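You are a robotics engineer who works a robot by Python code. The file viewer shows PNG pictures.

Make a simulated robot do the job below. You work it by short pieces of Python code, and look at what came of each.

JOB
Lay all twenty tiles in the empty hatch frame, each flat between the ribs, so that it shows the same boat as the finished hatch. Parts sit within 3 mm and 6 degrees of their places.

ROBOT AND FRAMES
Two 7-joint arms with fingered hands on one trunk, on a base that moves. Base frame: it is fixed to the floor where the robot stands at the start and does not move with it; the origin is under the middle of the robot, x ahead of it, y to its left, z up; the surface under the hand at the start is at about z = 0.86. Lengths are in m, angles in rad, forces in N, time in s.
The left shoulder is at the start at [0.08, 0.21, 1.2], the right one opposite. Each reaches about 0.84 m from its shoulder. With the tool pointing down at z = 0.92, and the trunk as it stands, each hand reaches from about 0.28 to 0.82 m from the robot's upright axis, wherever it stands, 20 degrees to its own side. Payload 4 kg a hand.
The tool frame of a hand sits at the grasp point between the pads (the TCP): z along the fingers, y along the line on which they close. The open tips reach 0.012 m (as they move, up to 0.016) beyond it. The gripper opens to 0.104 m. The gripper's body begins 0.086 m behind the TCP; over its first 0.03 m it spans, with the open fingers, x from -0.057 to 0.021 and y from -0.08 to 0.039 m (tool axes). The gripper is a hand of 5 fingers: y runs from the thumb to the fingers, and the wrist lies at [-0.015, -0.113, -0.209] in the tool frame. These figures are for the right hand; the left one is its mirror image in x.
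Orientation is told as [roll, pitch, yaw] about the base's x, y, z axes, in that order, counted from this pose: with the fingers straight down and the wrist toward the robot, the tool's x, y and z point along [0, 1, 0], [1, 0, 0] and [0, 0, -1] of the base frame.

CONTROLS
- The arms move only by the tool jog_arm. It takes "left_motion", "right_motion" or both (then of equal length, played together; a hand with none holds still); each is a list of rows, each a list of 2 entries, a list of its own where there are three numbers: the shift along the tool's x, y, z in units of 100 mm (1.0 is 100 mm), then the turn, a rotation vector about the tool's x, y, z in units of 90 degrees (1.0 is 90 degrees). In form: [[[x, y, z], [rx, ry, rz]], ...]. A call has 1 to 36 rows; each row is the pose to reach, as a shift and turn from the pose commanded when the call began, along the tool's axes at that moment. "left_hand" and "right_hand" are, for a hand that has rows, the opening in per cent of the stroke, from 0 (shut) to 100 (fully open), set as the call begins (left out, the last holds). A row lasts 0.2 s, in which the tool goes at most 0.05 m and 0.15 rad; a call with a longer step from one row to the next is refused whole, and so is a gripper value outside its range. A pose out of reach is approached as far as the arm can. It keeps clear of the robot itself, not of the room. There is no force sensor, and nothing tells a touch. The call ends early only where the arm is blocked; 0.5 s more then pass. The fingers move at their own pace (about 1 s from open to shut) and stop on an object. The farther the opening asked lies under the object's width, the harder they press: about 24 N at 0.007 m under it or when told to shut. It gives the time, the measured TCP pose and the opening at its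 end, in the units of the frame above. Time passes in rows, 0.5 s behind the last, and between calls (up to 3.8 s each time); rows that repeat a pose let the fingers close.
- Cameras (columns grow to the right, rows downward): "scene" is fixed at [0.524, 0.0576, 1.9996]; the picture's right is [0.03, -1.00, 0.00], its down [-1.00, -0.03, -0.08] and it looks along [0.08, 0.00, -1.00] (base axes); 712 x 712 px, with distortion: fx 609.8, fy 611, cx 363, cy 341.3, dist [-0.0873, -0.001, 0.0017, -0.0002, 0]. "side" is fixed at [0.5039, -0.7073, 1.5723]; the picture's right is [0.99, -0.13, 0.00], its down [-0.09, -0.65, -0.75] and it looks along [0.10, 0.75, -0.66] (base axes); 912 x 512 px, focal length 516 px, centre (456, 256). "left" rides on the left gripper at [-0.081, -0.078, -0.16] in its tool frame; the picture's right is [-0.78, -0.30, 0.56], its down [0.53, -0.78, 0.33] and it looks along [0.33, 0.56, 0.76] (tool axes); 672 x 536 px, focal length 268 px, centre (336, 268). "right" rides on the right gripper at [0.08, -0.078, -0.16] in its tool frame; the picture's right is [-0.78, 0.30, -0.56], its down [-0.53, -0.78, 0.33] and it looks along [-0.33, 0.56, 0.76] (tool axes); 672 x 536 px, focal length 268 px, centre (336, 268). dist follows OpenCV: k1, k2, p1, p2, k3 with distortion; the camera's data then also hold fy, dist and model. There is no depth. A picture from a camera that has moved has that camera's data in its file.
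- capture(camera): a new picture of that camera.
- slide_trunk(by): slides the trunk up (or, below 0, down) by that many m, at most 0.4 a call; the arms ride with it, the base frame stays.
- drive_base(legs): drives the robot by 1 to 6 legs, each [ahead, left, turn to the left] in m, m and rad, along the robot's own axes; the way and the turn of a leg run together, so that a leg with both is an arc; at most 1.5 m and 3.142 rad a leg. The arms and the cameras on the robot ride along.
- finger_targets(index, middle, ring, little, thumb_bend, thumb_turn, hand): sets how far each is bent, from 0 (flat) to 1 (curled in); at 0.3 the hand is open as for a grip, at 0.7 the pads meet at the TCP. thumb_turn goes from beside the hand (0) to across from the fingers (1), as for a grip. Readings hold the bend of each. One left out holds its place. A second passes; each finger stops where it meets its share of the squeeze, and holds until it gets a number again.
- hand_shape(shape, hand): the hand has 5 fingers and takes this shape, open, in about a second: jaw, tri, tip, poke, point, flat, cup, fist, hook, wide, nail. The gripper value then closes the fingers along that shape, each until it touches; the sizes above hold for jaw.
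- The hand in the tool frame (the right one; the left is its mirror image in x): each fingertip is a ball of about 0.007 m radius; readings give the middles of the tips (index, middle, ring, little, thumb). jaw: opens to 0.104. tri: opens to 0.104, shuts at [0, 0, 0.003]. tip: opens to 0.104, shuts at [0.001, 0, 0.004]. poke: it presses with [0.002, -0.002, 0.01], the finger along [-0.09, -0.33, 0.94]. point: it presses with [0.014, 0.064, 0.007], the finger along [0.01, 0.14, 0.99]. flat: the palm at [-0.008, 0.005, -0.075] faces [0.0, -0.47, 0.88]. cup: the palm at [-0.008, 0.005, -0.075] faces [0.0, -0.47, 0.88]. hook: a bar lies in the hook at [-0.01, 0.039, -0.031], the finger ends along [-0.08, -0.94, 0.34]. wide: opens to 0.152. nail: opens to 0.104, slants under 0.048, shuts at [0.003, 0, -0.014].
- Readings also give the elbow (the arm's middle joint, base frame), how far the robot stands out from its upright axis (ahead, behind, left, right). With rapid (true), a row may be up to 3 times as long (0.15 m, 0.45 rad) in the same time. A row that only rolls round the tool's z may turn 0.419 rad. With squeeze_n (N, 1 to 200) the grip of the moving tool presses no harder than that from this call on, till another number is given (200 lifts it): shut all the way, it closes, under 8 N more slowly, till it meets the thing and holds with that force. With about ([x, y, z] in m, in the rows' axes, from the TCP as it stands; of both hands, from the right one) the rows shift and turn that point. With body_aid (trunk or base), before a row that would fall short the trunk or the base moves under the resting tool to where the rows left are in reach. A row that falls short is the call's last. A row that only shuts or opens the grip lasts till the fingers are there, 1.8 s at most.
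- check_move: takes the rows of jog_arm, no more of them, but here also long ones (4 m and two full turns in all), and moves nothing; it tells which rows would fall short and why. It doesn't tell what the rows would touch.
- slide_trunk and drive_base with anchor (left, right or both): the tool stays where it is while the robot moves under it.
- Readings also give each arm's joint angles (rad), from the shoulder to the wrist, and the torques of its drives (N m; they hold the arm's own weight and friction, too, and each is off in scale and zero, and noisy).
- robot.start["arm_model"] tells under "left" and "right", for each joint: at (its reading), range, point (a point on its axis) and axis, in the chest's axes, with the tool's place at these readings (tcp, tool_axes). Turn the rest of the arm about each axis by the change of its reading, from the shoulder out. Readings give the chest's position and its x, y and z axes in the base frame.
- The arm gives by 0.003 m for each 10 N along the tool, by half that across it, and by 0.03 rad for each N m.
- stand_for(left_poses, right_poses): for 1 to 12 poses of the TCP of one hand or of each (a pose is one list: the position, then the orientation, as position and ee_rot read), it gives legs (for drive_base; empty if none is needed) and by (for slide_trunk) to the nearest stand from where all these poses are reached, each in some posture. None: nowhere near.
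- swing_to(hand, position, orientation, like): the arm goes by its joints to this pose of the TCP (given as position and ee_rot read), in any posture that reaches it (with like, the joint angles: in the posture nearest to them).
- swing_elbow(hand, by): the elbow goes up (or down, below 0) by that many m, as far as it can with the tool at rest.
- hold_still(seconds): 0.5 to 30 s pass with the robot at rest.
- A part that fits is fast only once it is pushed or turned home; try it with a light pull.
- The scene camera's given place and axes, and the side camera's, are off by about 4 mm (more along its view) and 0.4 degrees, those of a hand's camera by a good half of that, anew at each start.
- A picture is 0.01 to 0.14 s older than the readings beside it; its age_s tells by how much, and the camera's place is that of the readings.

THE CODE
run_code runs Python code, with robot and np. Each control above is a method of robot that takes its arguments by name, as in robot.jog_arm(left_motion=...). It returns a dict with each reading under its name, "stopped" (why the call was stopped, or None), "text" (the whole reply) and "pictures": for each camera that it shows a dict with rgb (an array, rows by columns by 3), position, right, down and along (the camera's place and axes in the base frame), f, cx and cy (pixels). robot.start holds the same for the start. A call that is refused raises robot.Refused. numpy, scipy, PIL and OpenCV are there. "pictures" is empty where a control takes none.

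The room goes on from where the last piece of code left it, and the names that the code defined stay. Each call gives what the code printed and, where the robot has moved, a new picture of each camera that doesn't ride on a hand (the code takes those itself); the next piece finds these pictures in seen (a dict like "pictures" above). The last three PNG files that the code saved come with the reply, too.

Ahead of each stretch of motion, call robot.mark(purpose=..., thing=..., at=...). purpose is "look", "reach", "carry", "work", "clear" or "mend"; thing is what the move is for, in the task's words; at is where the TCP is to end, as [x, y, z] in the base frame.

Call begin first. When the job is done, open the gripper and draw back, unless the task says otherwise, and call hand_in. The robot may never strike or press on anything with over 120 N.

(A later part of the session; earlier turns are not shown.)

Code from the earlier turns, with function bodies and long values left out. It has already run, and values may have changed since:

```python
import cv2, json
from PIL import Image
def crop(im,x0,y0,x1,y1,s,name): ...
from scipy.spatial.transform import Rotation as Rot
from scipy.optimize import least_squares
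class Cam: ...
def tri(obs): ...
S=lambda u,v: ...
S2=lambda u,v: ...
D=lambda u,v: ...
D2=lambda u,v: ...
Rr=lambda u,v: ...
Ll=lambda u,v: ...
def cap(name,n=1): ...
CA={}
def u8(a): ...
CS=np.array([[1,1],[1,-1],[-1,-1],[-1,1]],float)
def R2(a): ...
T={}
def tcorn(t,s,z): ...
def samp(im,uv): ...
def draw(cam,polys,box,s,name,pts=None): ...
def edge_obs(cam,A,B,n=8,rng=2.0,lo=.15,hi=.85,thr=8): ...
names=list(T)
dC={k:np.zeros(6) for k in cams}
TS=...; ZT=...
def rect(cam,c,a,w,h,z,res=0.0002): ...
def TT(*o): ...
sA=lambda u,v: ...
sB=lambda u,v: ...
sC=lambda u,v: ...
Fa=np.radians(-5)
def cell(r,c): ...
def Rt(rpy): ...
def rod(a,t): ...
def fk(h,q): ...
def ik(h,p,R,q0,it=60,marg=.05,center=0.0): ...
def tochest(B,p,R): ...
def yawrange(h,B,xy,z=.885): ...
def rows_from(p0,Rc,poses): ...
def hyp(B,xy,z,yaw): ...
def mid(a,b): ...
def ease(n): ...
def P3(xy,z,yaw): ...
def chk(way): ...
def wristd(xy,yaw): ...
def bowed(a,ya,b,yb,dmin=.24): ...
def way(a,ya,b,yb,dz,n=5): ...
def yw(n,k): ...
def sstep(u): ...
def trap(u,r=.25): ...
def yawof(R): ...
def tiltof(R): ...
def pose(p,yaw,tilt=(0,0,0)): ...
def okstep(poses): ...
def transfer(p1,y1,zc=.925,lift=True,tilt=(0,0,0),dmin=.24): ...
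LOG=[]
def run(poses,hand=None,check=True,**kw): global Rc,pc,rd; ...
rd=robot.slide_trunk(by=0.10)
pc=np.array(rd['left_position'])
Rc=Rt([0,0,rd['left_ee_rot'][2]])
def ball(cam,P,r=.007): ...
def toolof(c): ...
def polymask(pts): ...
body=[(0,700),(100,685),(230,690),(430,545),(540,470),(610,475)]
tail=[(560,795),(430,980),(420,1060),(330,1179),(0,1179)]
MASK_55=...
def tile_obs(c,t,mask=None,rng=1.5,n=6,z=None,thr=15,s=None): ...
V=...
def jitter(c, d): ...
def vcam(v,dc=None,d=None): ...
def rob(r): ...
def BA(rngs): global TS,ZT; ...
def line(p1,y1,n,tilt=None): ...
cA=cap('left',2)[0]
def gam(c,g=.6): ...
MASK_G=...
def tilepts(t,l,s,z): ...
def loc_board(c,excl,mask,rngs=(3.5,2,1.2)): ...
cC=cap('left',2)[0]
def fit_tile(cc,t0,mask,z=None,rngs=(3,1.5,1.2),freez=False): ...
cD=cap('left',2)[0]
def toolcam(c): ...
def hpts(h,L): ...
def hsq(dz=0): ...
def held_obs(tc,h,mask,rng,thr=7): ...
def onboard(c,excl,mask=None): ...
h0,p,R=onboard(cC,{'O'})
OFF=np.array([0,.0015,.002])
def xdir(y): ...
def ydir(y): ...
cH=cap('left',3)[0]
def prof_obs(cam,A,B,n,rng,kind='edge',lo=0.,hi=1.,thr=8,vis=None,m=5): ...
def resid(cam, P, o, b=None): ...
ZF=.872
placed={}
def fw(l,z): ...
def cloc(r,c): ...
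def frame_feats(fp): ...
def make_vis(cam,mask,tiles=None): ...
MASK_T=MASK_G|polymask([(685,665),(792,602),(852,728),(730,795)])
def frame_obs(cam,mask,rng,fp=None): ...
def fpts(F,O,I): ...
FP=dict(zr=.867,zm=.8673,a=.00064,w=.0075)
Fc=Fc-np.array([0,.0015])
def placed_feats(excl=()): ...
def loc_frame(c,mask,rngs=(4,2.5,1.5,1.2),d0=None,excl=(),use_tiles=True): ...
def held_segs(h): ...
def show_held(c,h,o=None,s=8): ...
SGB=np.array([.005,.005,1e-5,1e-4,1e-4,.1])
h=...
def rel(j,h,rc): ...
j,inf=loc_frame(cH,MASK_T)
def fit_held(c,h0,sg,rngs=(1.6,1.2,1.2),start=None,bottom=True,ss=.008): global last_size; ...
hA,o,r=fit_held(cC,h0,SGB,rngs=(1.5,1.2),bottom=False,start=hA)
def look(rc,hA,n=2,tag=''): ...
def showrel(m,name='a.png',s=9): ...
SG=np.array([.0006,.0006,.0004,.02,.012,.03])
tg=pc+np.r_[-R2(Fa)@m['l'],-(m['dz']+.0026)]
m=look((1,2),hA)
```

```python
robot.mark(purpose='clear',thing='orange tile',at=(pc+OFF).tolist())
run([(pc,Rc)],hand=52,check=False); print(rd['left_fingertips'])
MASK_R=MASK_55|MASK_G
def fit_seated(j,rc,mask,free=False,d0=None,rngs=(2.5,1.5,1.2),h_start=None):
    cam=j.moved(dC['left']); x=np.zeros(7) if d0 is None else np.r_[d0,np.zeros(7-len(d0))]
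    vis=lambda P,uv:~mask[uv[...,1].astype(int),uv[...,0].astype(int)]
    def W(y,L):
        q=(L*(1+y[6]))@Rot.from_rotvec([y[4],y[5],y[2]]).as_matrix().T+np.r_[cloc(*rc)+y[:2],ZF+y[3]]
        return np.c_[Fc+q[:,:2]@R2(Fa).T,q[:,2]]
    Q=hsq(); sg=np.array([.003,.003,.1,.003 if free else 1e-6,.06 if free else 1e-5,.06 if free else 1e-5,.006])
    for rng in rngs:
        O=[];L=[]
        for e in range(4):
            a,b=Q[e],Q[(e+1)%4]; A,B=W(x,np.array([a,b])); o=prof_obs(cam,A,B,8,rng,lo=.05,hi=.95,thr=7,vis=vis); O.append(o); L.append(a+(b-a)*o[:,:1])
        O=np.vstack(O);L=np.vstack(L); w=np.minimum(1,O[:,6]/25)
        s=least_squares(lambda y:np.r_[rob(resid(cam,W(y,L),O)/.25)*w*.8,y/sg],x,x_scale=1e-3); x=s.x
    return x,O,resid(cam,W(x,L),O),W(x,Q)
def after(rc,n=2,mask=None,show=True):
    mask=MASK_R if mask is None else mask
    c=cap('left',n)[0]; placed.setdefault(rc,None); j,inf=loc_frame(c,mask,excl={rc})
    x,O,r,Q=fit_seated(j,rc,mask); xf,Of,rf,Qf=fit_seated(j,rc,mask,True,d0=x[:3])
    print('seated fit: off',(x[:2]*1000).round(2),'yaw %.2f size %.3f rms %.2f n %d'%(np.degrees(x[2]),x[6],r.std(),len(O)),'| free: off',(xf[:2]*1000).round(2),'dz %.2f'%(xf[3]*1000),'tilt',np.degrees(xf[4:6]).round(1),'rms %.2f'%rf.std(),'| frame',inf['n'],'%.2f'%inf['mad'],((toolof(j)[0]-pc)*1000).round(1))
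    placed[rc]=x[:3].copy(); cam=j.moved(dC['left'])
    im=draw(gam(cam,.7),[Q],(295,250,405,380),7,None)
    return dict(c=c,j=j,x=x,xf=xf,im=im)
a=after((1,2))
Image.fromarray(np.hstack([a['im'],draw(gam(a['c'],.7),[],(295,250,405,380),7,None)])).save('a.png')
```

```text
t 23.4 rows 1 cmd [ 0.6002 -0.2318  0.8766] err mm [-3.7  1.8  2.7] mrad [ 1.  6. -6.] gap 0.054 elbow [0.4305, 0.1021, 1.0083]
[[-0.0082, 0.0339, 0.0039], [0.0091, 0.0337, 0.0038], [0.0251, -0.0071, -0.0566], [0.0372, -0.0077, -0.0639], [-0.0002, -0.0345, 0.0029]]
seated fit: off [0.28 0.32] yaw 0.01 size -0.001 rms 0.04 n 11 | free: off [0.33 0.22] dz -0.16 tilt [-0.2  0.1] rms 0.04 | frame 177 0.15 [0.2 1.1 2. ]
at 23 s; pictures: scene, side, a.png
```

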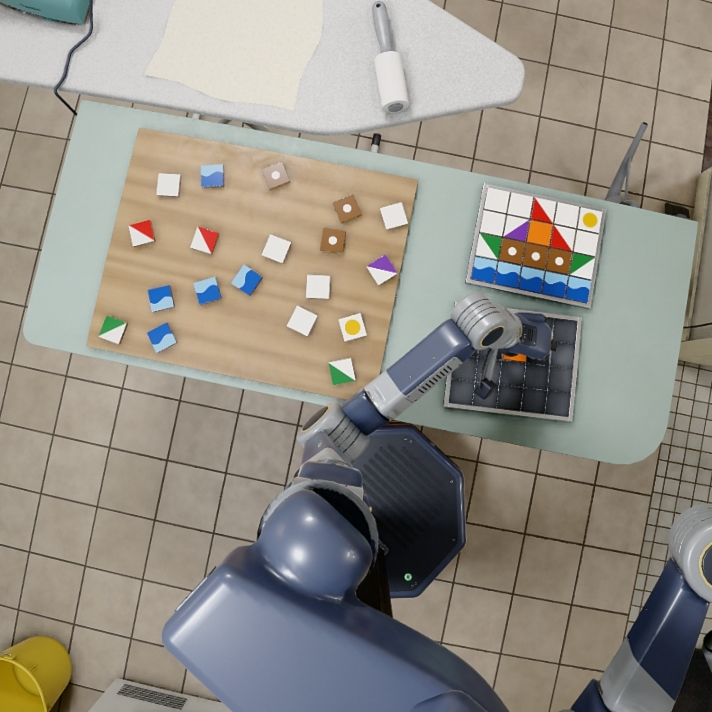

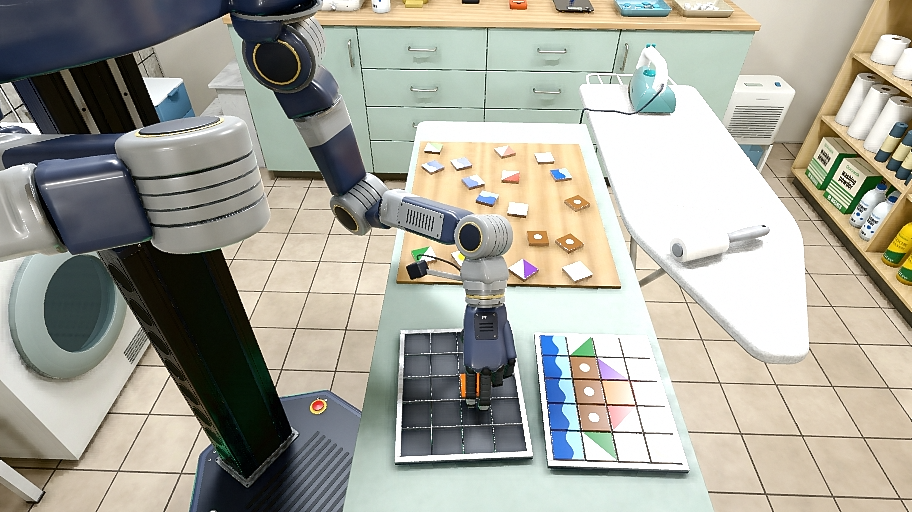

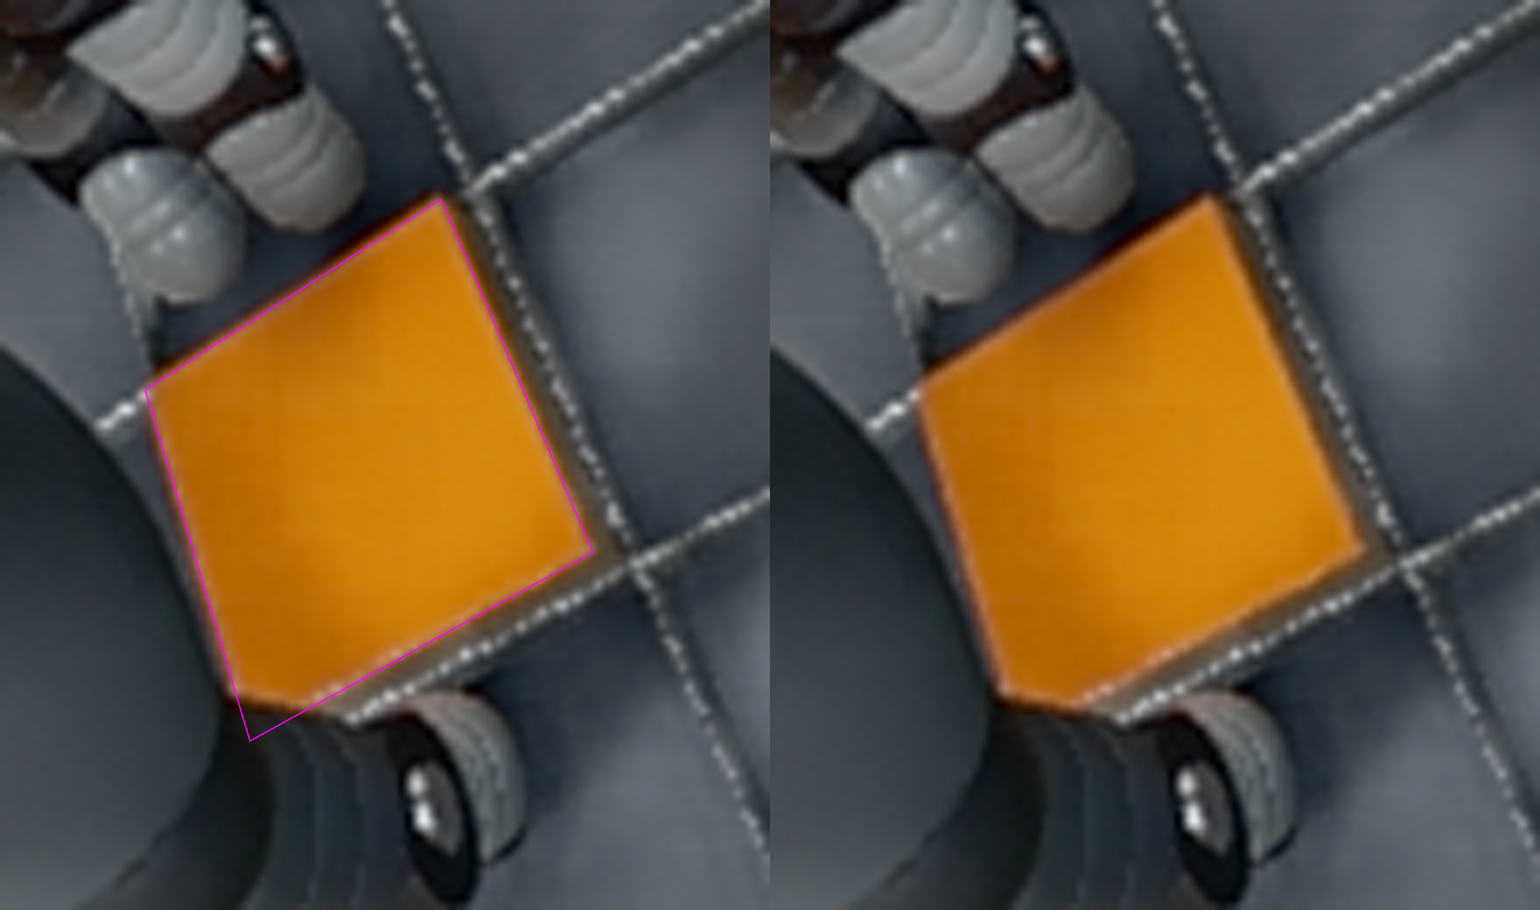

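```python
def cropmask(polys,x0,y0,s,dil=3):
    m=np.zeros((536*4,672*4),np.uint8)
    for p in polys: cv2.fillPoly(m,[np.round((np.array(p)/s+[x0,y0])*4).astype(np.int32)],1)
    return cv2.dilate(m,np.ones((dil*4+1,dil*4+1),np.uint8))[2::4,2::4]>0
BODY=polymask(body+[(705,500),(715,545),(640,600),(620,625),(655,660),(690,790),(725,800),(730,850),(690,865)]+tail)
MASK_R=BODY|cropmask([[(0,-150),(260,-150),(305,85),(365,150),(360,215),(300,238),(245,245),(215,300),(160,305),(115,280),(60,190),(0,140)],[(0,345),(80,420),(160,530),(225,690),(330,712),(400,705),(450,688),(505,720),(528,790),(515,850),(470,930),(0,990)]],295,250,7)
x,O,r,Q=fit_seated(a['j'],(1,2),MASK_R); print(x*1000,len(O),r.std()); print(fit_seated(a['j'],(1,2),MASK_R,True)[0]*1000); placed[(1,2)]=x[:3]
# board outline
cs_=vcam(V[0]); ZB=.865
BQ=np.array([cs_.back(S(*uv)[1],ZB)[:2] for uv in [(235,51),(1352,260),(1177,1160),(27,921)]])
def board_feats(BQ): return [(np.r_[BQ[e]+(BQ[(e+1)%4]-BQ[e])*.02,ZB],np.r_[BQ[e]+(BQ[(e+1)%4]-BQ[e])*.98,ZB],'board',24) for e in range(4)]
def in_board(cam,e):  # is the camera on the board's side of this edge (then the edge is a clean outline)?
    a,b=BQ[e],BQ[(e+1)%4]; n=np.array([b[1]-a[1],a[0]-b[0]]); n/=np.linalg.norm(n); n*=np.sign(n@(BQ.mean(0)-a)); return n@(cam.p[:2]-a)>-.01
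vs=[(vcam(v),v['m']) for v in V if v['k'] in('scene','left','side')]+[(loc_board(x,{'O'},MASK_G)[0].moved(dC['left']),MASK_T) for x in(cC,cD)]
for rng in(2.5,1.5):
    OI=[]
    for cam,mk in vs:
        for e,(A,B,_,n) in enumerate(board_feats(BQ)):
            if in_board(cam,e): OI.append((cam,e,prof_obs(cam,A,B,n,rng,thr=12,vis=make_vis(cam,mk,[]))))
    def f(y):
        F=board_feats(y.reshape(4,2)); return np.concatenate([rob(resid(cam,F[e][0]+(F[e][1]-F[e][0])*o[:,:1],o)/.25) for cam,e,o in OI if len(o)]+[(y-BQ.ravel())/.003])
    s=least_squares(f,BQ.ravel(),x_scale=1e-3); BQ=s.x.reshape(4,2)
print(BQ,s.fun.std(),[(e,len(o)) for _,e,o in OI])
gone={'O'}
def room(n,yaw,others):
    tips=[T[n][:2]+xdir(yaw)*a+ydir(yaw)*b for a,b in[(-.0085,.034),(.009,.034),(-.0085,.038),(.009,.038),(0,-.0345)]]; best=(9,None)
    for o in others:
        if o==n: continue
        for t in tips:
            l=np.abs((t-T[o][:2])@R2(T[o][2]))-TS/2; d=np.linalg.norm(np.maximum(l,0))-.0075
            if d<best[0]: best=(d,o)
    return round(best[0]*1000),best[1]
for n in names:
    if n not in gone: print(n,[(round((yw(n,k)+100)%360-100),room(n,yw(n,k),set(names)-gone)) for k in range(4)])
```

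```text
[ 0.3089  0.2123 -1.1588  0.     -0.      0.      1.0211] 27 0.07351375152654441
[ 0.2823  0.2375 -1.4704  0.0324 -3.5494  0.4601  0.0093]
[[ 1.0138  0.5134]
 [ 0.9208 -0.0391]
 [ 0.4883  0.0341]
 [ 0.5793  0.5862]] 0.8790328966831481 [(0, 6), (1, 22), (2, 13), (3, 22), (0, 24), (2, 24), (3, 24), (0, 23), (1, 24), (3, 5), (0, 10), (2, 0), (3, 0), (0, 10), (2, 2), (3, 0), (0, 12), (1, 21), (3, 0), (0, 14), (1, 22), (3, 0), (0, 13), (1, 21), (3, 0)]
W1 [(-2, (39, 'R1')), (88, (23, 'B1')), (178, (31, 'R1')), (-92, (19, 'B1'))]
B1 [(6, (52, 'W1')), (96, (17, 'W1')), (186, (51, 'W1')), (-84, (21, 'W1'))]
H1 [(24, (74, 'B1')), (114, (55, 'B1')), (204, (71, 'W3')), (-66, (61, 'B1'))]
H2 [(24, (12, 'H3')), (114, (9, 'H3')), (204, (3, 'H3')), (-66, (17, 'W2'))]
W2 [(18, (42, 'P')), (108, (15, 'H2')), (198, (33, 'P')), (-72, (23, 'H2'))]
R1 [(196, (47, 'W1')), (-74, (49, 'W1')), (16, (38, 'W1')), (106, (58, 'W1'))]
R2 [(164, (30, 'B3')), (254, (44, 'B4')), (-16, (38, 'B3')), (74, (50, 'B4'))]
W3 [(-20, (18, 'B4')), (70, (35, 'B4')), (160, (13, 'B4')), (250, (32, 'W4'))]
H3 [(-7, (-7, 'H2')), (83, (33, 'W3')), (173, (2, 'H2')), (-97, (28, 'H2'))]
P [(124, (48, 'S')), (214, (49, 'W2')), (-56, (46, 'W2')), (34, (39, 'W2'))]
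B2 [(194, (4, 'B5')), (-76, (22, 'B3')), (14, (6, 'B5')), (104, (26, 'B3'))]
B3 [(19, (25, 'R2')), (109, (5, 'B4')), (199, (33, 'R2')), (-71, (5, 'B4'))]
B4 [(58, (18, 'B3')), (148, (13, 'B3')), (238, (27, 'B3')), (-32, (10, 'W3'))]
W4 [(-1, (10, 'W5')), (89, (21, 'W5')), (179, (4, 'W5')), (-91, (30, 'W5'))]
W5 [(-24, (-1, 'W4')), (66, (33, 'W4')), (156, (5, 'W4')), (246, (24, 'S'))]
S [(18, (20, 'G2')), (108, (27, 'W5')), (198, (12, 'G2')), (-72, (36, 'W5'))]
G1 [(-18, (46, 'B2')), (72, (27, 'B5')), (162, (55, 'B2')), (252, (20, 'B5'))]
B5 [(210, (12, 'B2')), (-60, (26, 'B2')), (30, (6, 'B2')), (120, (34, 'G1'))]
G2 [(13, (10, 'S')), (103, (48, 'S')), (193, (18, 'S')), (-77, (39, 'S'))]
at 23 s; pictures: none, as the robot has not moved
```

```python
def transfer(p1,y1,zc=.918,tilt=(0,0,0),dmin=.24):
    p1=np.array(p1,float); y0=yawof(Rc); f,bow=bowed(pc[:2],y0,p1[:2],y1,dmin); t0=tiltof(Rc); tilt=np.array(tilt,float)
    for N in range(8,37):
        out=[]; M=N-3.6
        for i in range(1,N+1):
            u=float(trap((i-1.6)/M,min(.45,2.2/M)))
            up=np.interp(i,[0,1,2,3,4],[0,.18,.52,.85,1]); dn=np.interp(N-i,[0,1,2,3,4,5],[1,.9,.62,.3,.08,0])
            z=pc[2]+(zc-pc[2])*up+(p1[2]-zc)*dn
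            out.append(pose(np.r_[f(u),z],y0+(y1-y0)*u,t0+(tilt-t0)*u))
        if okstep(out): return out
    raise RuntimeError('too long')
def loc_board(c,excl,mask,rngs=(4,2,1.2)):
    d=np.zeros(6)
    for rng in rngs:
        cam=jitter(c,d).moved(dC['left']); vis=make_vis(cam,mask,[]); F=[(A,B,n) for e,(A,B,_,n) in enumerate(board_feats(BQ)) if in_board(cam,e)]
        for n in names:
            if n in excl or n in gone: continue
            Q=tcorn(T[n],TS,ZT); F+=[(Q[e]+(Q[(e+1)%4]-Q[e])*.1,Q[e]+(Q[(e+1)%4]-Q[e])*.9,3) for e in range(4)]
        P=[];O=[]
        for A,B,n in F:
            o=prof_obs(cam,A,B,n,rng,thr=12,vis=vis); O.append(o); P.append(A+(B-A)*o[:,:1])
        P=np.vstack(P);O=np.vstack(O)
        f=lambda d:np.r_[rob(resid(jitter(c,d).moved(dC['left']),P,O)/(.35 if rng<3 else .7)),(d-DPR)/np.array([.001]*3+[.002]*3)]
        s=least_squares(f,d,x_scale=1e-3); d=s.x
    return jitter(c,d),len(P),np.std(s.fun),d
DPR=np.zeros(6)
OFFB=np.array([0,.002,.0025]); OFFF=np.array([0,.001,.0023]); ZG=.879
REC=[]
def tile_in_tool(j,n):
    p,R=toolof(j); Rw=Rt([0,0,T[n][2]+np.pi/2*np.round((np.radians(yawof(R))-T[n][2])/(np.pi/2))])
    return np.r_[R.T@(np.r_[T[n][:2],ZT]-p),Rot.from_matrix(R.T@Rw).as_rotvec()]
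TN={'W':'white tile','B':'water tile','H':'hull tile','R':'red sail tile','P':'purple sail tile','S':'sun tile','G':'green bow tile','O':'orange tile'}
def peek(n):
    c=cap('left',2)[0]; j,k,e,d=loc_board(c,{n},MASK_R|polymask([(685,665),(792,602),(852,728),(730,795)])); h=tile_in_tool(j,n); p,R=toolof(j)
    print('at',n,'tile in tool',(h*1000).round(1),'z %.4f'%p[2],'true-cmd',((p-pc)*1000).round(1),'n',k,'%.2f'%e,'d',(d*1000).round(1))
    return dict(c=c,j=j,h=h,p=p,n=n)
def reach(n,yaw):
    tg=np.r_[T[n][:2],ZG]-OFFB
    print('room',room(n,yaw,set(names)-gone))
    robot.mark(purpose='reach',thing=TN[n[0]],at=np.r_[T[n][:2],ZG].tolist())
    run(transfer(tg,yaw)); g=peek(n); REC.append(('reach',len(LOG)-1,g['c'],g['j'])); return g
g=reach('R2',yw('R2',-1)); print(rd['left_joint angles'])
Image.fromarray(show_held(g['c'],g['h'])).save('a.png')
draw(g['j'].moved(dC['left']),[tcorn(T[n],TS,ZT) for n in names if n not in gone]+[np.c_[BQ,[ZB]*4]],(0,0,672,536),2,'b.png');
```

```text
room (50, 'B4')
t 29.1 rows 26 cmd [0.7878 0.3631 0.8765] err mm [-0.3  1.2  3.3] mrad [ 4. -1.  2.] gap 0.0544 elbow [0.4618, 0.1602, 1.0257]
at R2 tile in tool [ 3.   1.1  6.5  7.9 -1.2  1.8] z 0.8795 true-cmd [2.6 0.1 3. ] n 72 0.81 d [ 1.7 -1.8  0.6  2.6  0.2  0.2]
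[1.192, 0.494, -0.126, 1.223, -0.468, -1.33, 0.97]
at 29 s; pictures: scene, side, a.png, b.png
```

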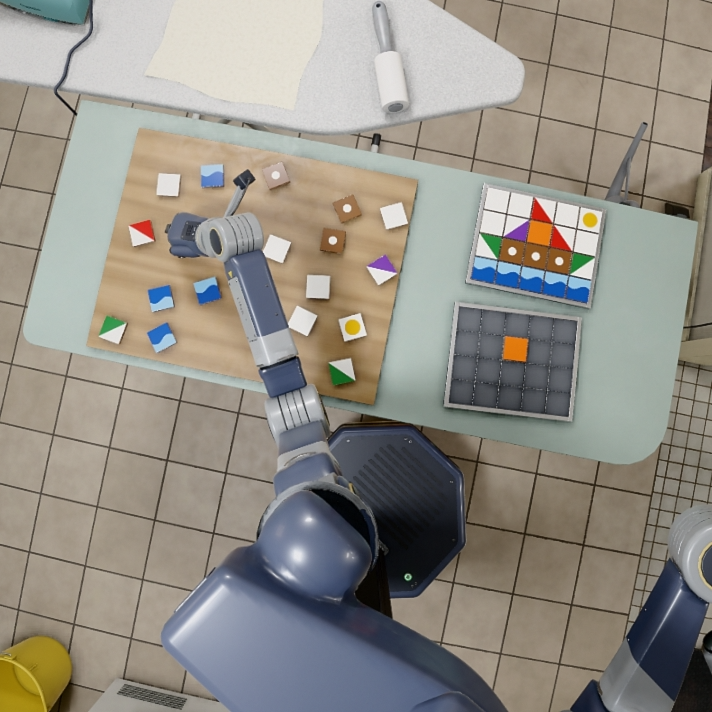

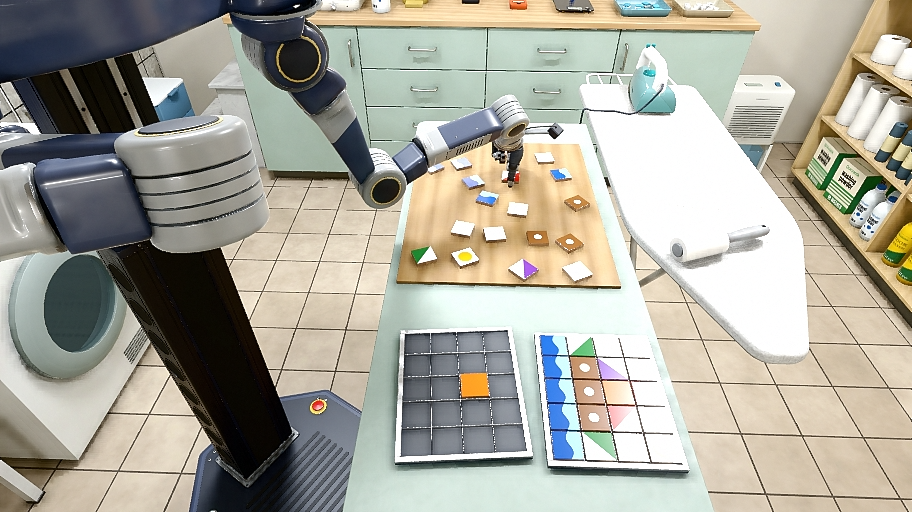

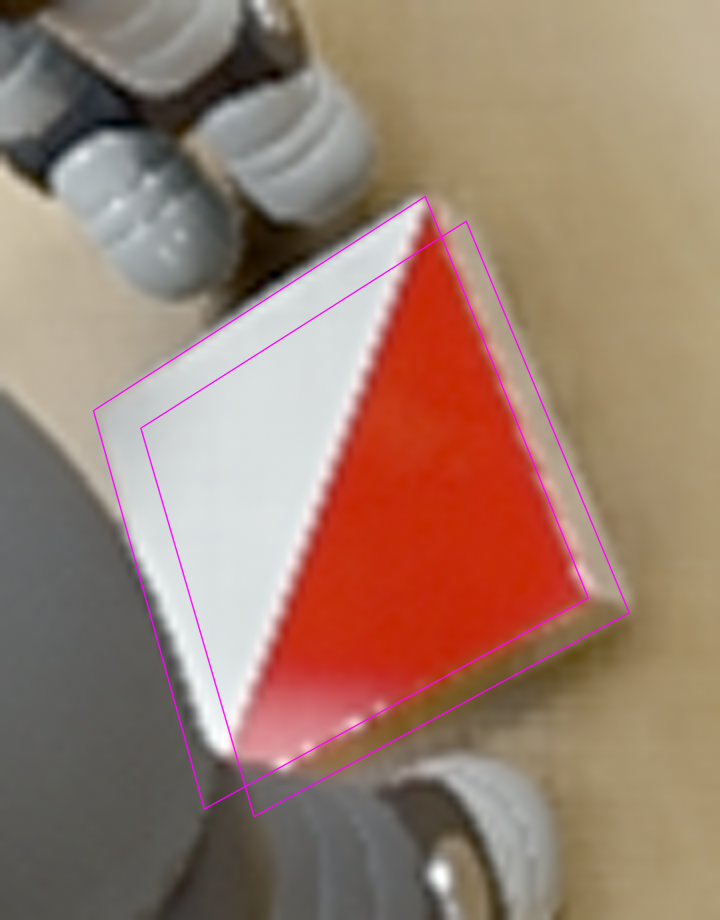

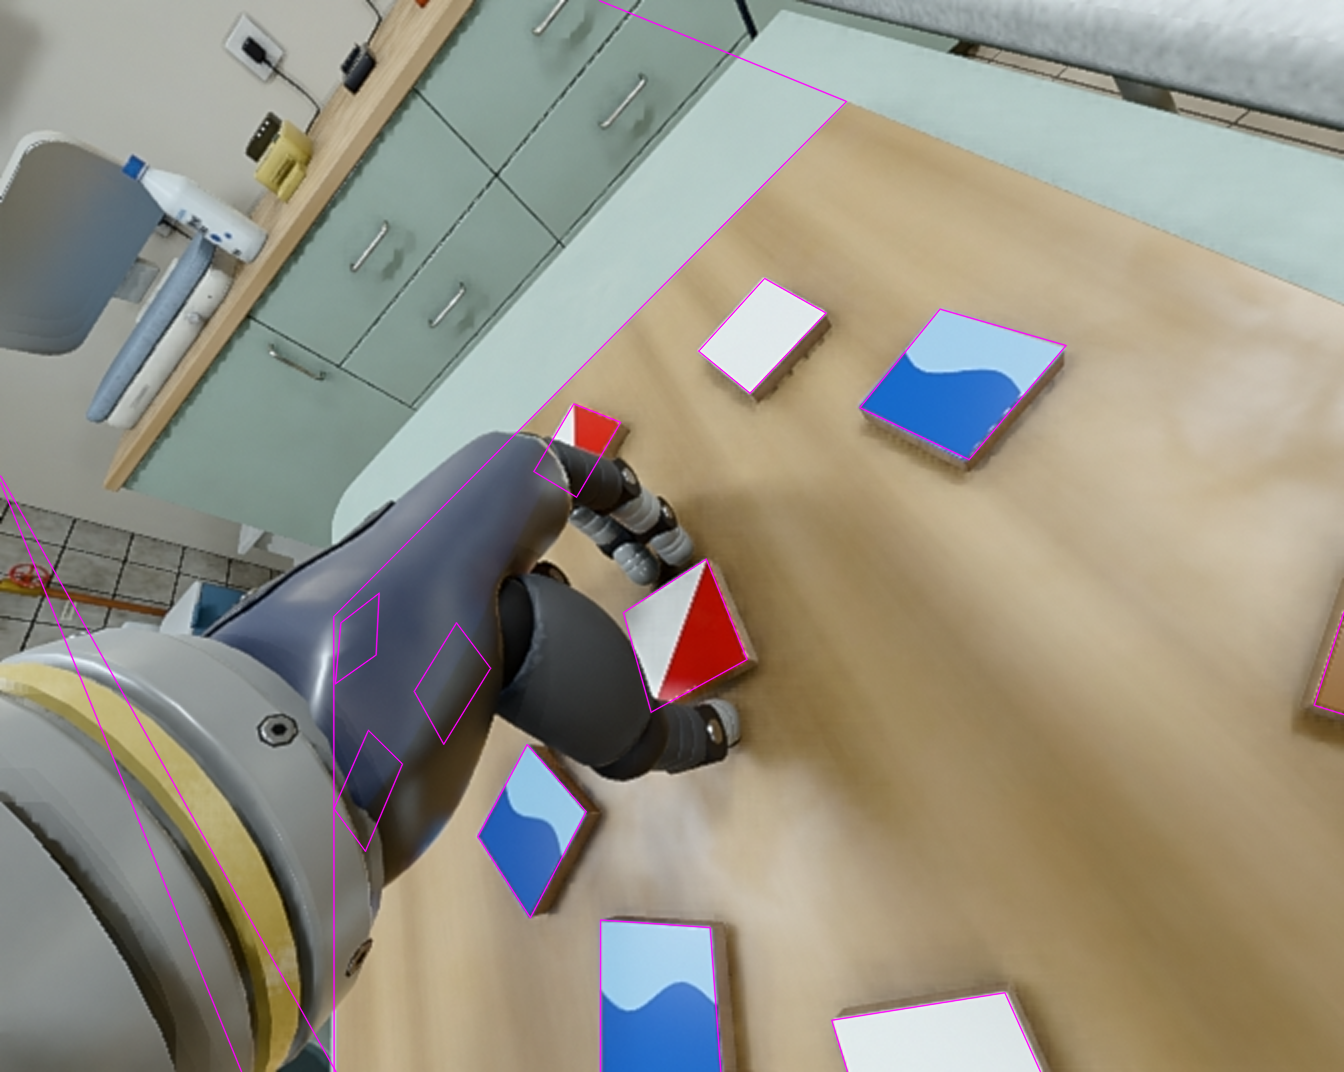

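```python
MASK_TH=cropmask([[(0,385),(100,480),(160,600),(200,710),(345,715),(400,690),(470,675),(520,710),(540,800),(470,920),(0,920)]],300,255,8,dil=3)
def fit_held(c,h0,sg,rngs=(1.6,1.2,1.2),start=None,bottom=True,ss=.008):
    tc=toolcam(c); x=np.r_[h0 if start is None else start,0.]; vis=make_vis(tc,MASK_TH,[])
    for rng in rngs:
        O=[];L=[];W=[]
        for a,b,n,w in held_segs(x):
            if a[2]>0 and not bottom: continue
            A,B=hpts(x[:6],np.array([a,b])); o=prof_obs(tc,A,B,n,rng,thr=6,vis=vis); O.append(o); L.append(a+(b-a)*o[:,:1]); W.append(w*np.minimum(1,o[:,6]/25))
        O=np.vstack(O);L=np.vstack(L);W=np.concatenate(W)
        g=lambda y:resid(tc,hpts(y[:6],L*[1+y[6],1+y[6],1]),O)
        f=lambda y:np.r_[rob(g(y)/.25)*W*.8,(y[:6]-h0)/sg,y[6]/ss]
        s=least_squares(f,x,x_scale=1e-3); x=s.x
    global last_size; last_size=x[6]
    return x[:6],O,g(x)
def maskfor(h):
    tc=toolcam(CA['left']); P=np.vstack([hpts(h,hsq()),hpts(h,hsq(.008))]); hull=cv2.convexHull(tc.proj(P).astype(np.float32))[:,0]
    return MASK_G|cropmask([hull],0,0,1,dil=4)
def grasp(n):
    global hA,MASK_T
    run([(pc,Rc)],hand=0,squeeze_n=8,check=False)
    c=cap('left',2)[0]; j,k,e,d=loc_board(c,{n},MASK_R|polymask([(675,665),(792,602),(852,728),(720,795)])); h0=tile_in_tool(j,n)
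    hA,o,r=fit_held(c,h0,SGB,rngs=(2.5,1.5,1.2),bottom=False); MASK_T=maskfor(hA); gone.add(n)
    print('gripped: before',(h0*1000).round(1),'now',(hA*1000).round(1),'size %.3f rms %.2f n %d'%(last_size,r.std(),len(o)),'true-cmd',((toolof(j)[0]-pc)*1000).round(1))
    REC.append(('grip',len(LOG)-1,c,j)); 
    assert .036<rd['left_finger_gap']<.044
    return show_held(c,hA,o,6)
def look(rc,n=2,tag='',bottom=True):
    c=cap('left',n)[0]; h,o,r=fit_held(c,hA,SG,rngs=(2.,1.4,1.2),bottom=bottom); j,inf=loc_frame(c,MASK_T); l,dz,dy,tl=rel(j,h,rc)
    print(tag,'held',(h*1000).round(1),'size %.3f rms %.2f n %d'%(last_size,r.std(),len(o)),'| frame n',inf['n'],'mad %.2f'%inf['mad'],'true-cmd',((toolof(j)[0]-pc)*1000).round(1),'| off',(l*1000).round(2),'dz %.1f yaw %.2f tilt'%(dz*1000,dy),np.degrees(tl[:2]).round(1))
    REC.append(('look',len(LOG)-1,c,j))
    return dict(c=c,h=h,o=o,j=j,l=l,dz=dz,dy=dy,tl=tl,inf=inf,im=show_held(c,h,o,6))
def carry(n,rc,yaw,dz=.007):
    y=yaw+np.degrees(hA[5])
    tt=np.r_[cell(*rc)-xdir(y)*(hA[0]+.0006)-ydir(y)*hA[1],FP['zr']+dz+.008+hA[2]]
    robot.mark(purpose='carry',thing=TN[n[0]],at=(tt-[0,0,dz+.002]).tolist())
    run(transfer(tt-OFFF,y,zc=.922)); return look(rc)
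def save(ims,name='a.png'):
    H=max(i.shape[0] for i in ims); Image.fromarray(np.hstack([np.pad(i,((0,H-i.shape[0]),(0,0),(0,0))) for i in ims])).save(name)
im0=grasp('R2')
m=carry('R2',(0,2),-95); print(rd['left_joint angles'])
save([im0,m['im']])
```

```text
t 29.8 rows 1 cmd [0.7878 0.3631 0.8765] err mm [-0.1  1.2  3.5] mrad [ 4. -1.  2.] gap 0.0443 elbow [0.4637, 0.1574, 1.0254]
gripped: before [ 3.1  1.5  6.6  7.2 -0.6  1.9] now [ 2.8  0.9  6.6  7.2 -0.6  3.5] size -0.003 rms 0.22 n 16 true-cmd [ 2.6 -0.3  3.1]
Traceback (most recent call last):
  File "code33", line 40, in <module>
    im0=grasp('R2')
  File "code33", line 26, in grasp
    assert .036<rd['left_finger_gap']<.044
           ^^^^^^^^^^^^^^^^^^^^^^^^^^^^^^^
AssertionError
at 30 s; pictures: scene, side
```

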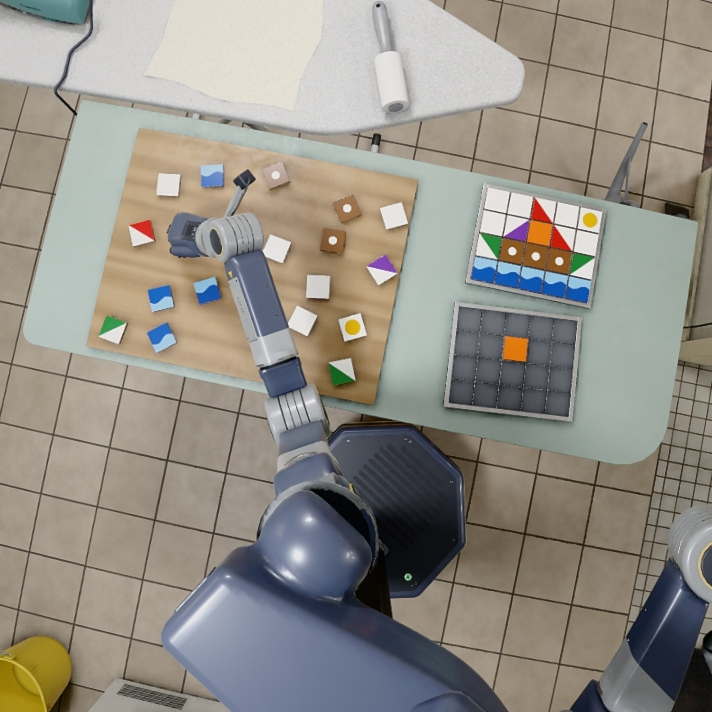

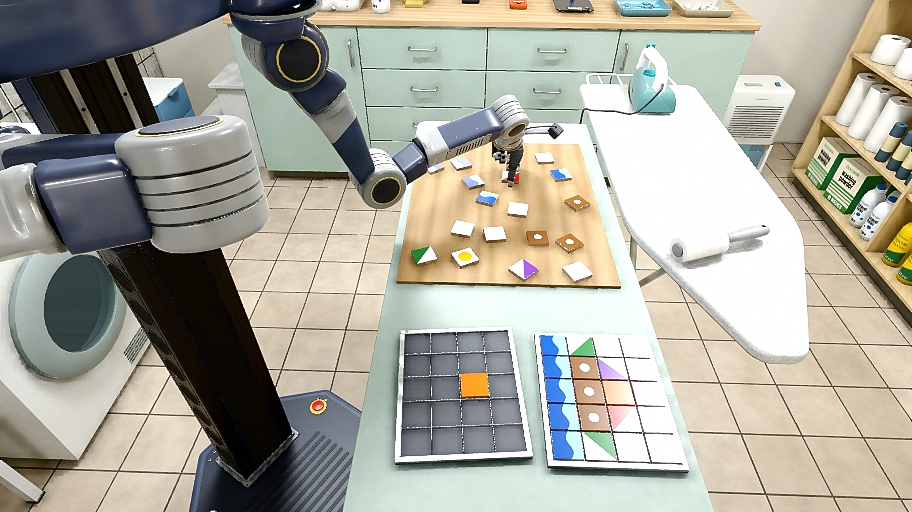

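```python
print(rd['left_fingertips'])
c1_=cap('left')[0]
def carry(n,rc,yaw,dz=.007):
    y=yaw+np.degrees(hA[5])
    tt=np.r_[cell(*rc)-xdir(y)*(hA[0]+.0006)-ydir(y)*hA[1],FP['zr']+dz+.008+hA[2]]
    robot.mark(purpose='carry',thing=TN[n[0]],at=(tt-[0,0,dz+.002]).tolist())
    run(transfer(tt-OFFF,y,zc=.922)); return look(rc)
def save(ims,name='a.png'):
    H=max(i.shape[0] for i in ims); Image.fromarray(np.hstack([np.pad(i,((0,H-i.shape[0]),(0,0),(0,0))) for i in ims])).save(name)
run([(pc,Rc)],check=False); print(rd['left_fingertips'])
c2_=cap('left',2)[0]
j,k,e,d=loc_board(c2_,{'R2'},MASK_T); h0=tile_in_tool(j,'R2'); hA,o,r=fit_held(c2_,h0,SGB,rngs=(2.5,1.5,1.2),bottom=False); print(h0*1000,hA*1000,toolof(j)[0]-pc)
save([show_held(c1_,hA,None,7),show_held(c2_,hA,o,7)])
```

```text
[[-0.0087, 0.0278, 0.0047], [0.0093, 0.0265, 0.0042], [0.0254, -0.0066, -0.055], [0.0365, -0.0092, -0.0607], [0.0006, -0.0347, 0.0026]]
t 30.5 rows 1 cmd [0.7878 0.3631 0.8765] err mm [0.9 4.4 3.9] mrad [12. -6.  5.] gap 0.0366 elbow [0.4637, 0.1574, 1.0254]
[[-0.0089, 0.0203, 0.0048], [0.0086, 0.0214, 0.0043], [0.0254, -0.0066, -0.055], [0.0365, -0.0092, -0.0607], [0.0002, -0.036, 0.0027]]
[ 3.1199 -1.4225  6.9112 14.7893  0.1653  4.7541] [  2.6283  -1.4119   6.9112  14.7893   0.1653 -26.8219] [0.0034 0.0024 0.0034]
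at 30 s; pictures: scene, side, a.png
```

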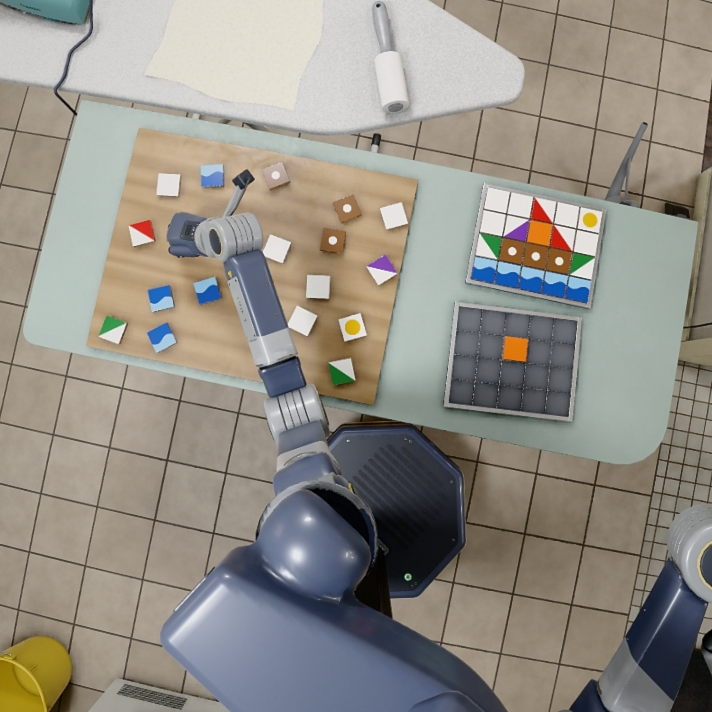

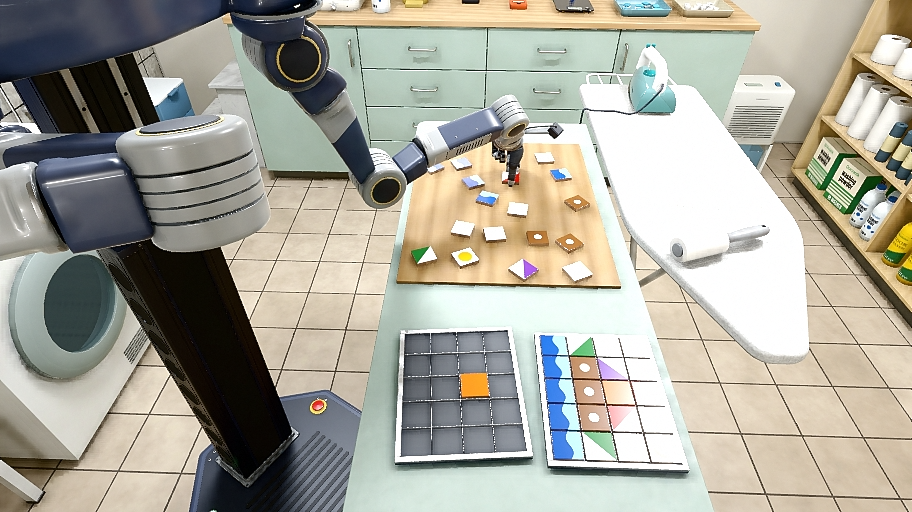

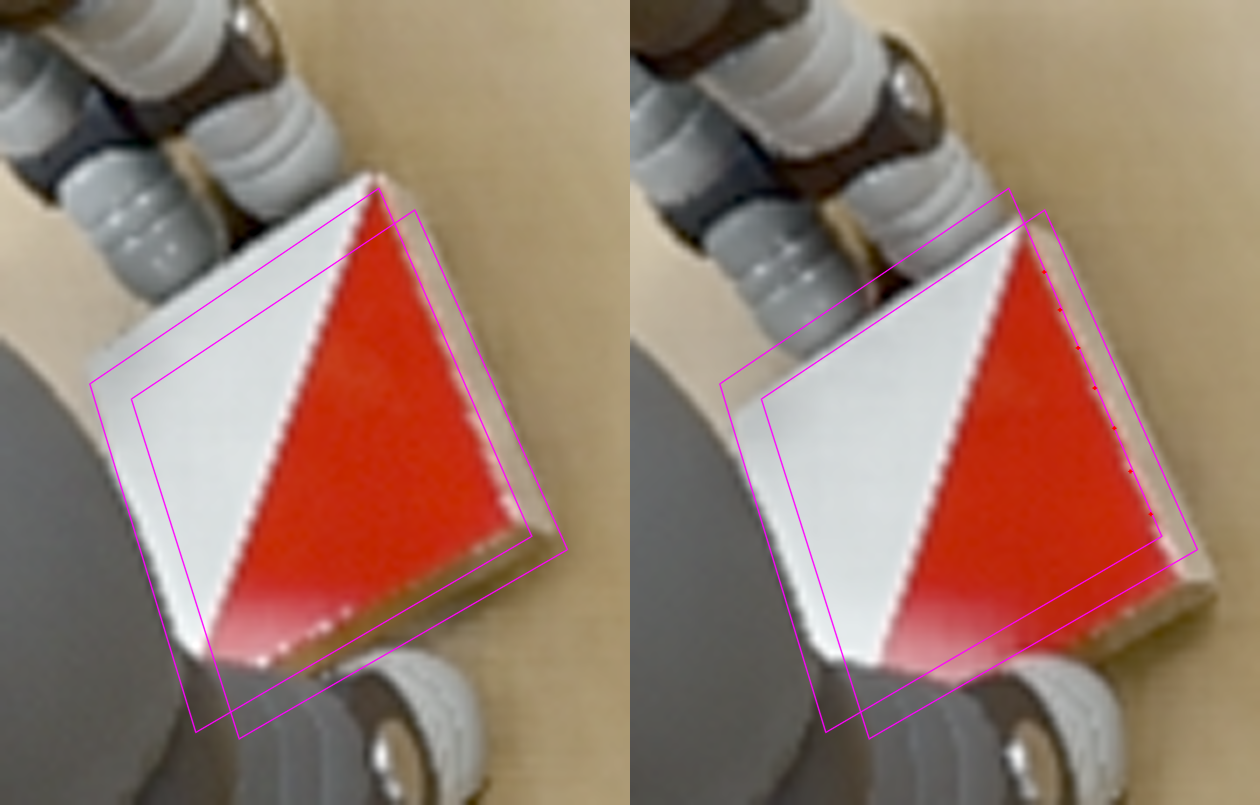

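```python
c3=cap('left',4)[0]
ims=[draw(gam(x,.6),[],(335,320,390,385),11,None) for x in(g['c'],c3)]
save(ims,'a.png')
ims=[draw(gam(x,.5),[],(335,320,390,385),11,None) for x in(cA,a['c'])]
save(ims,'b.png')
crop(u8(cap('side',3)[0].rgb),485,140,545,200,18,'c.png')
for L in LOG: print(L[0],(np.array(L[2]['left_position'])-L[0])*1000,L[2]['left_joint torques'],L[2]['left_bend'],L[2]['left_fingertips'][4])
```

```text
[0.6182 0.2632 0.908 ] [-2.0788  0.5663  0.6   ] [0.65, 7.43, 0.9, 4.37, 0.85, 0.17, 0.06] [0.48, 0.48, 0.95, 0.96, 0.49, 1.0] [0.0001, -0.0364, 0.0028]
[0.619  0.2625 0.8765] [-2.2788  2.5663  3.1   ] [0.55, 5.59, 1.14, 4.71, 0.58, 0.0, -0.03] [0.48, 0.49, 0.95, 0.96, 0.49, 1.0] [0.0001, -0.0364, 0.0028]
[0.619  0.2625 0.8765] [-1.3788  0.5663  3.1   ] [0.06, 6.51, 0.66, 4.83, 0.45, 0.11, 0.03] [0.55, 0.55, 0.95, 0.96, 0.54, 1.0] [-0.0005, -0.0283, 0.003]
[0.619  0.2625 0.9045] [-1.8788  1.7663  1.4   ] [0.14, 6.35, 0.6, 4.78, 0.87, 0.13, 0.07] [0.56, 0.56, 1.0, 1.0, 0.55, 1.0] [0.0001, -0.0274, 0.0026]
[ 0.6007 -0.2306  0.888 ] [-4.0147  1.2206  2.5   ] [0.34, 7.38, 2.03, 5.21, 0.73, 0.72, 0.01] [0.56, 0.56, 1.0, 1.0, 0.55, 1.0] [0.0001, -0.0274, 0.0026]
[ 0.6015 -0.2315  0.8783] [-4.6873  1.6604  1.3916] [0.32, 7.1, 2.21, 5.48, 0.47, 0.74, 0.01] [0.56, 0.56, 1.0, 1.0, 0.55, 1.0] [0.0001, -0.0274, 0.0026]
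[ 0.6002 -0.2318  0.8766] [-2.3482  1.7149  3.2874] [-0.13, 7.6, 1.77, 5.28, 0.44, 0.91, 0.08] [0.56, 0.56, 1.0, 1.0, 0.55, 1.0] [0.0001, -0.0274, 0.0026]
[ 0.6002 -0.2318  0.8766] [-3.7482  1.8149  2.6874] [0.36, 7.92, 1.81, 5.15, 0.63, 0.63, 0.03] [0.49, 0.49, 0.96, 0.98, 0.49, 1.0] [-0.0002, -0.0345, 0.0029]
[0.7878 0.3631 0.8765] [-0.3219  1.1983  3.3   ] [0.26, 8.42, 1.03, 3.67, -0.25, 0.1, -0.12] [0.49, 0.49, 0.95, 0.96, 0.49, 1.0] [0.0004, -0.0361, 0.0028]
[0.7878 0.3631 0.8765] [-0.1219  1.1983  3.5   ] [0.7, 9.08, 0.79, 3.05, -0.33, 0.33, -0.06] [0.54, 0.56, 0.95, 0.96, 0.51, 1.0] [0.0006, -0.0347, 0.0026]
[0.7878 0.3631 0.8765] [0.8781 4.3983 3.9   ] [-0.67, 7.82, 0.49, 3.27, 0.38, -0.35, -0.13] [0.59, 0.59, 0.95, 0.96, 0.5, 1.0] [0.0002, -0.036, 0.0027]
at 30 s; pictures: a.png, b.png, c.png
```

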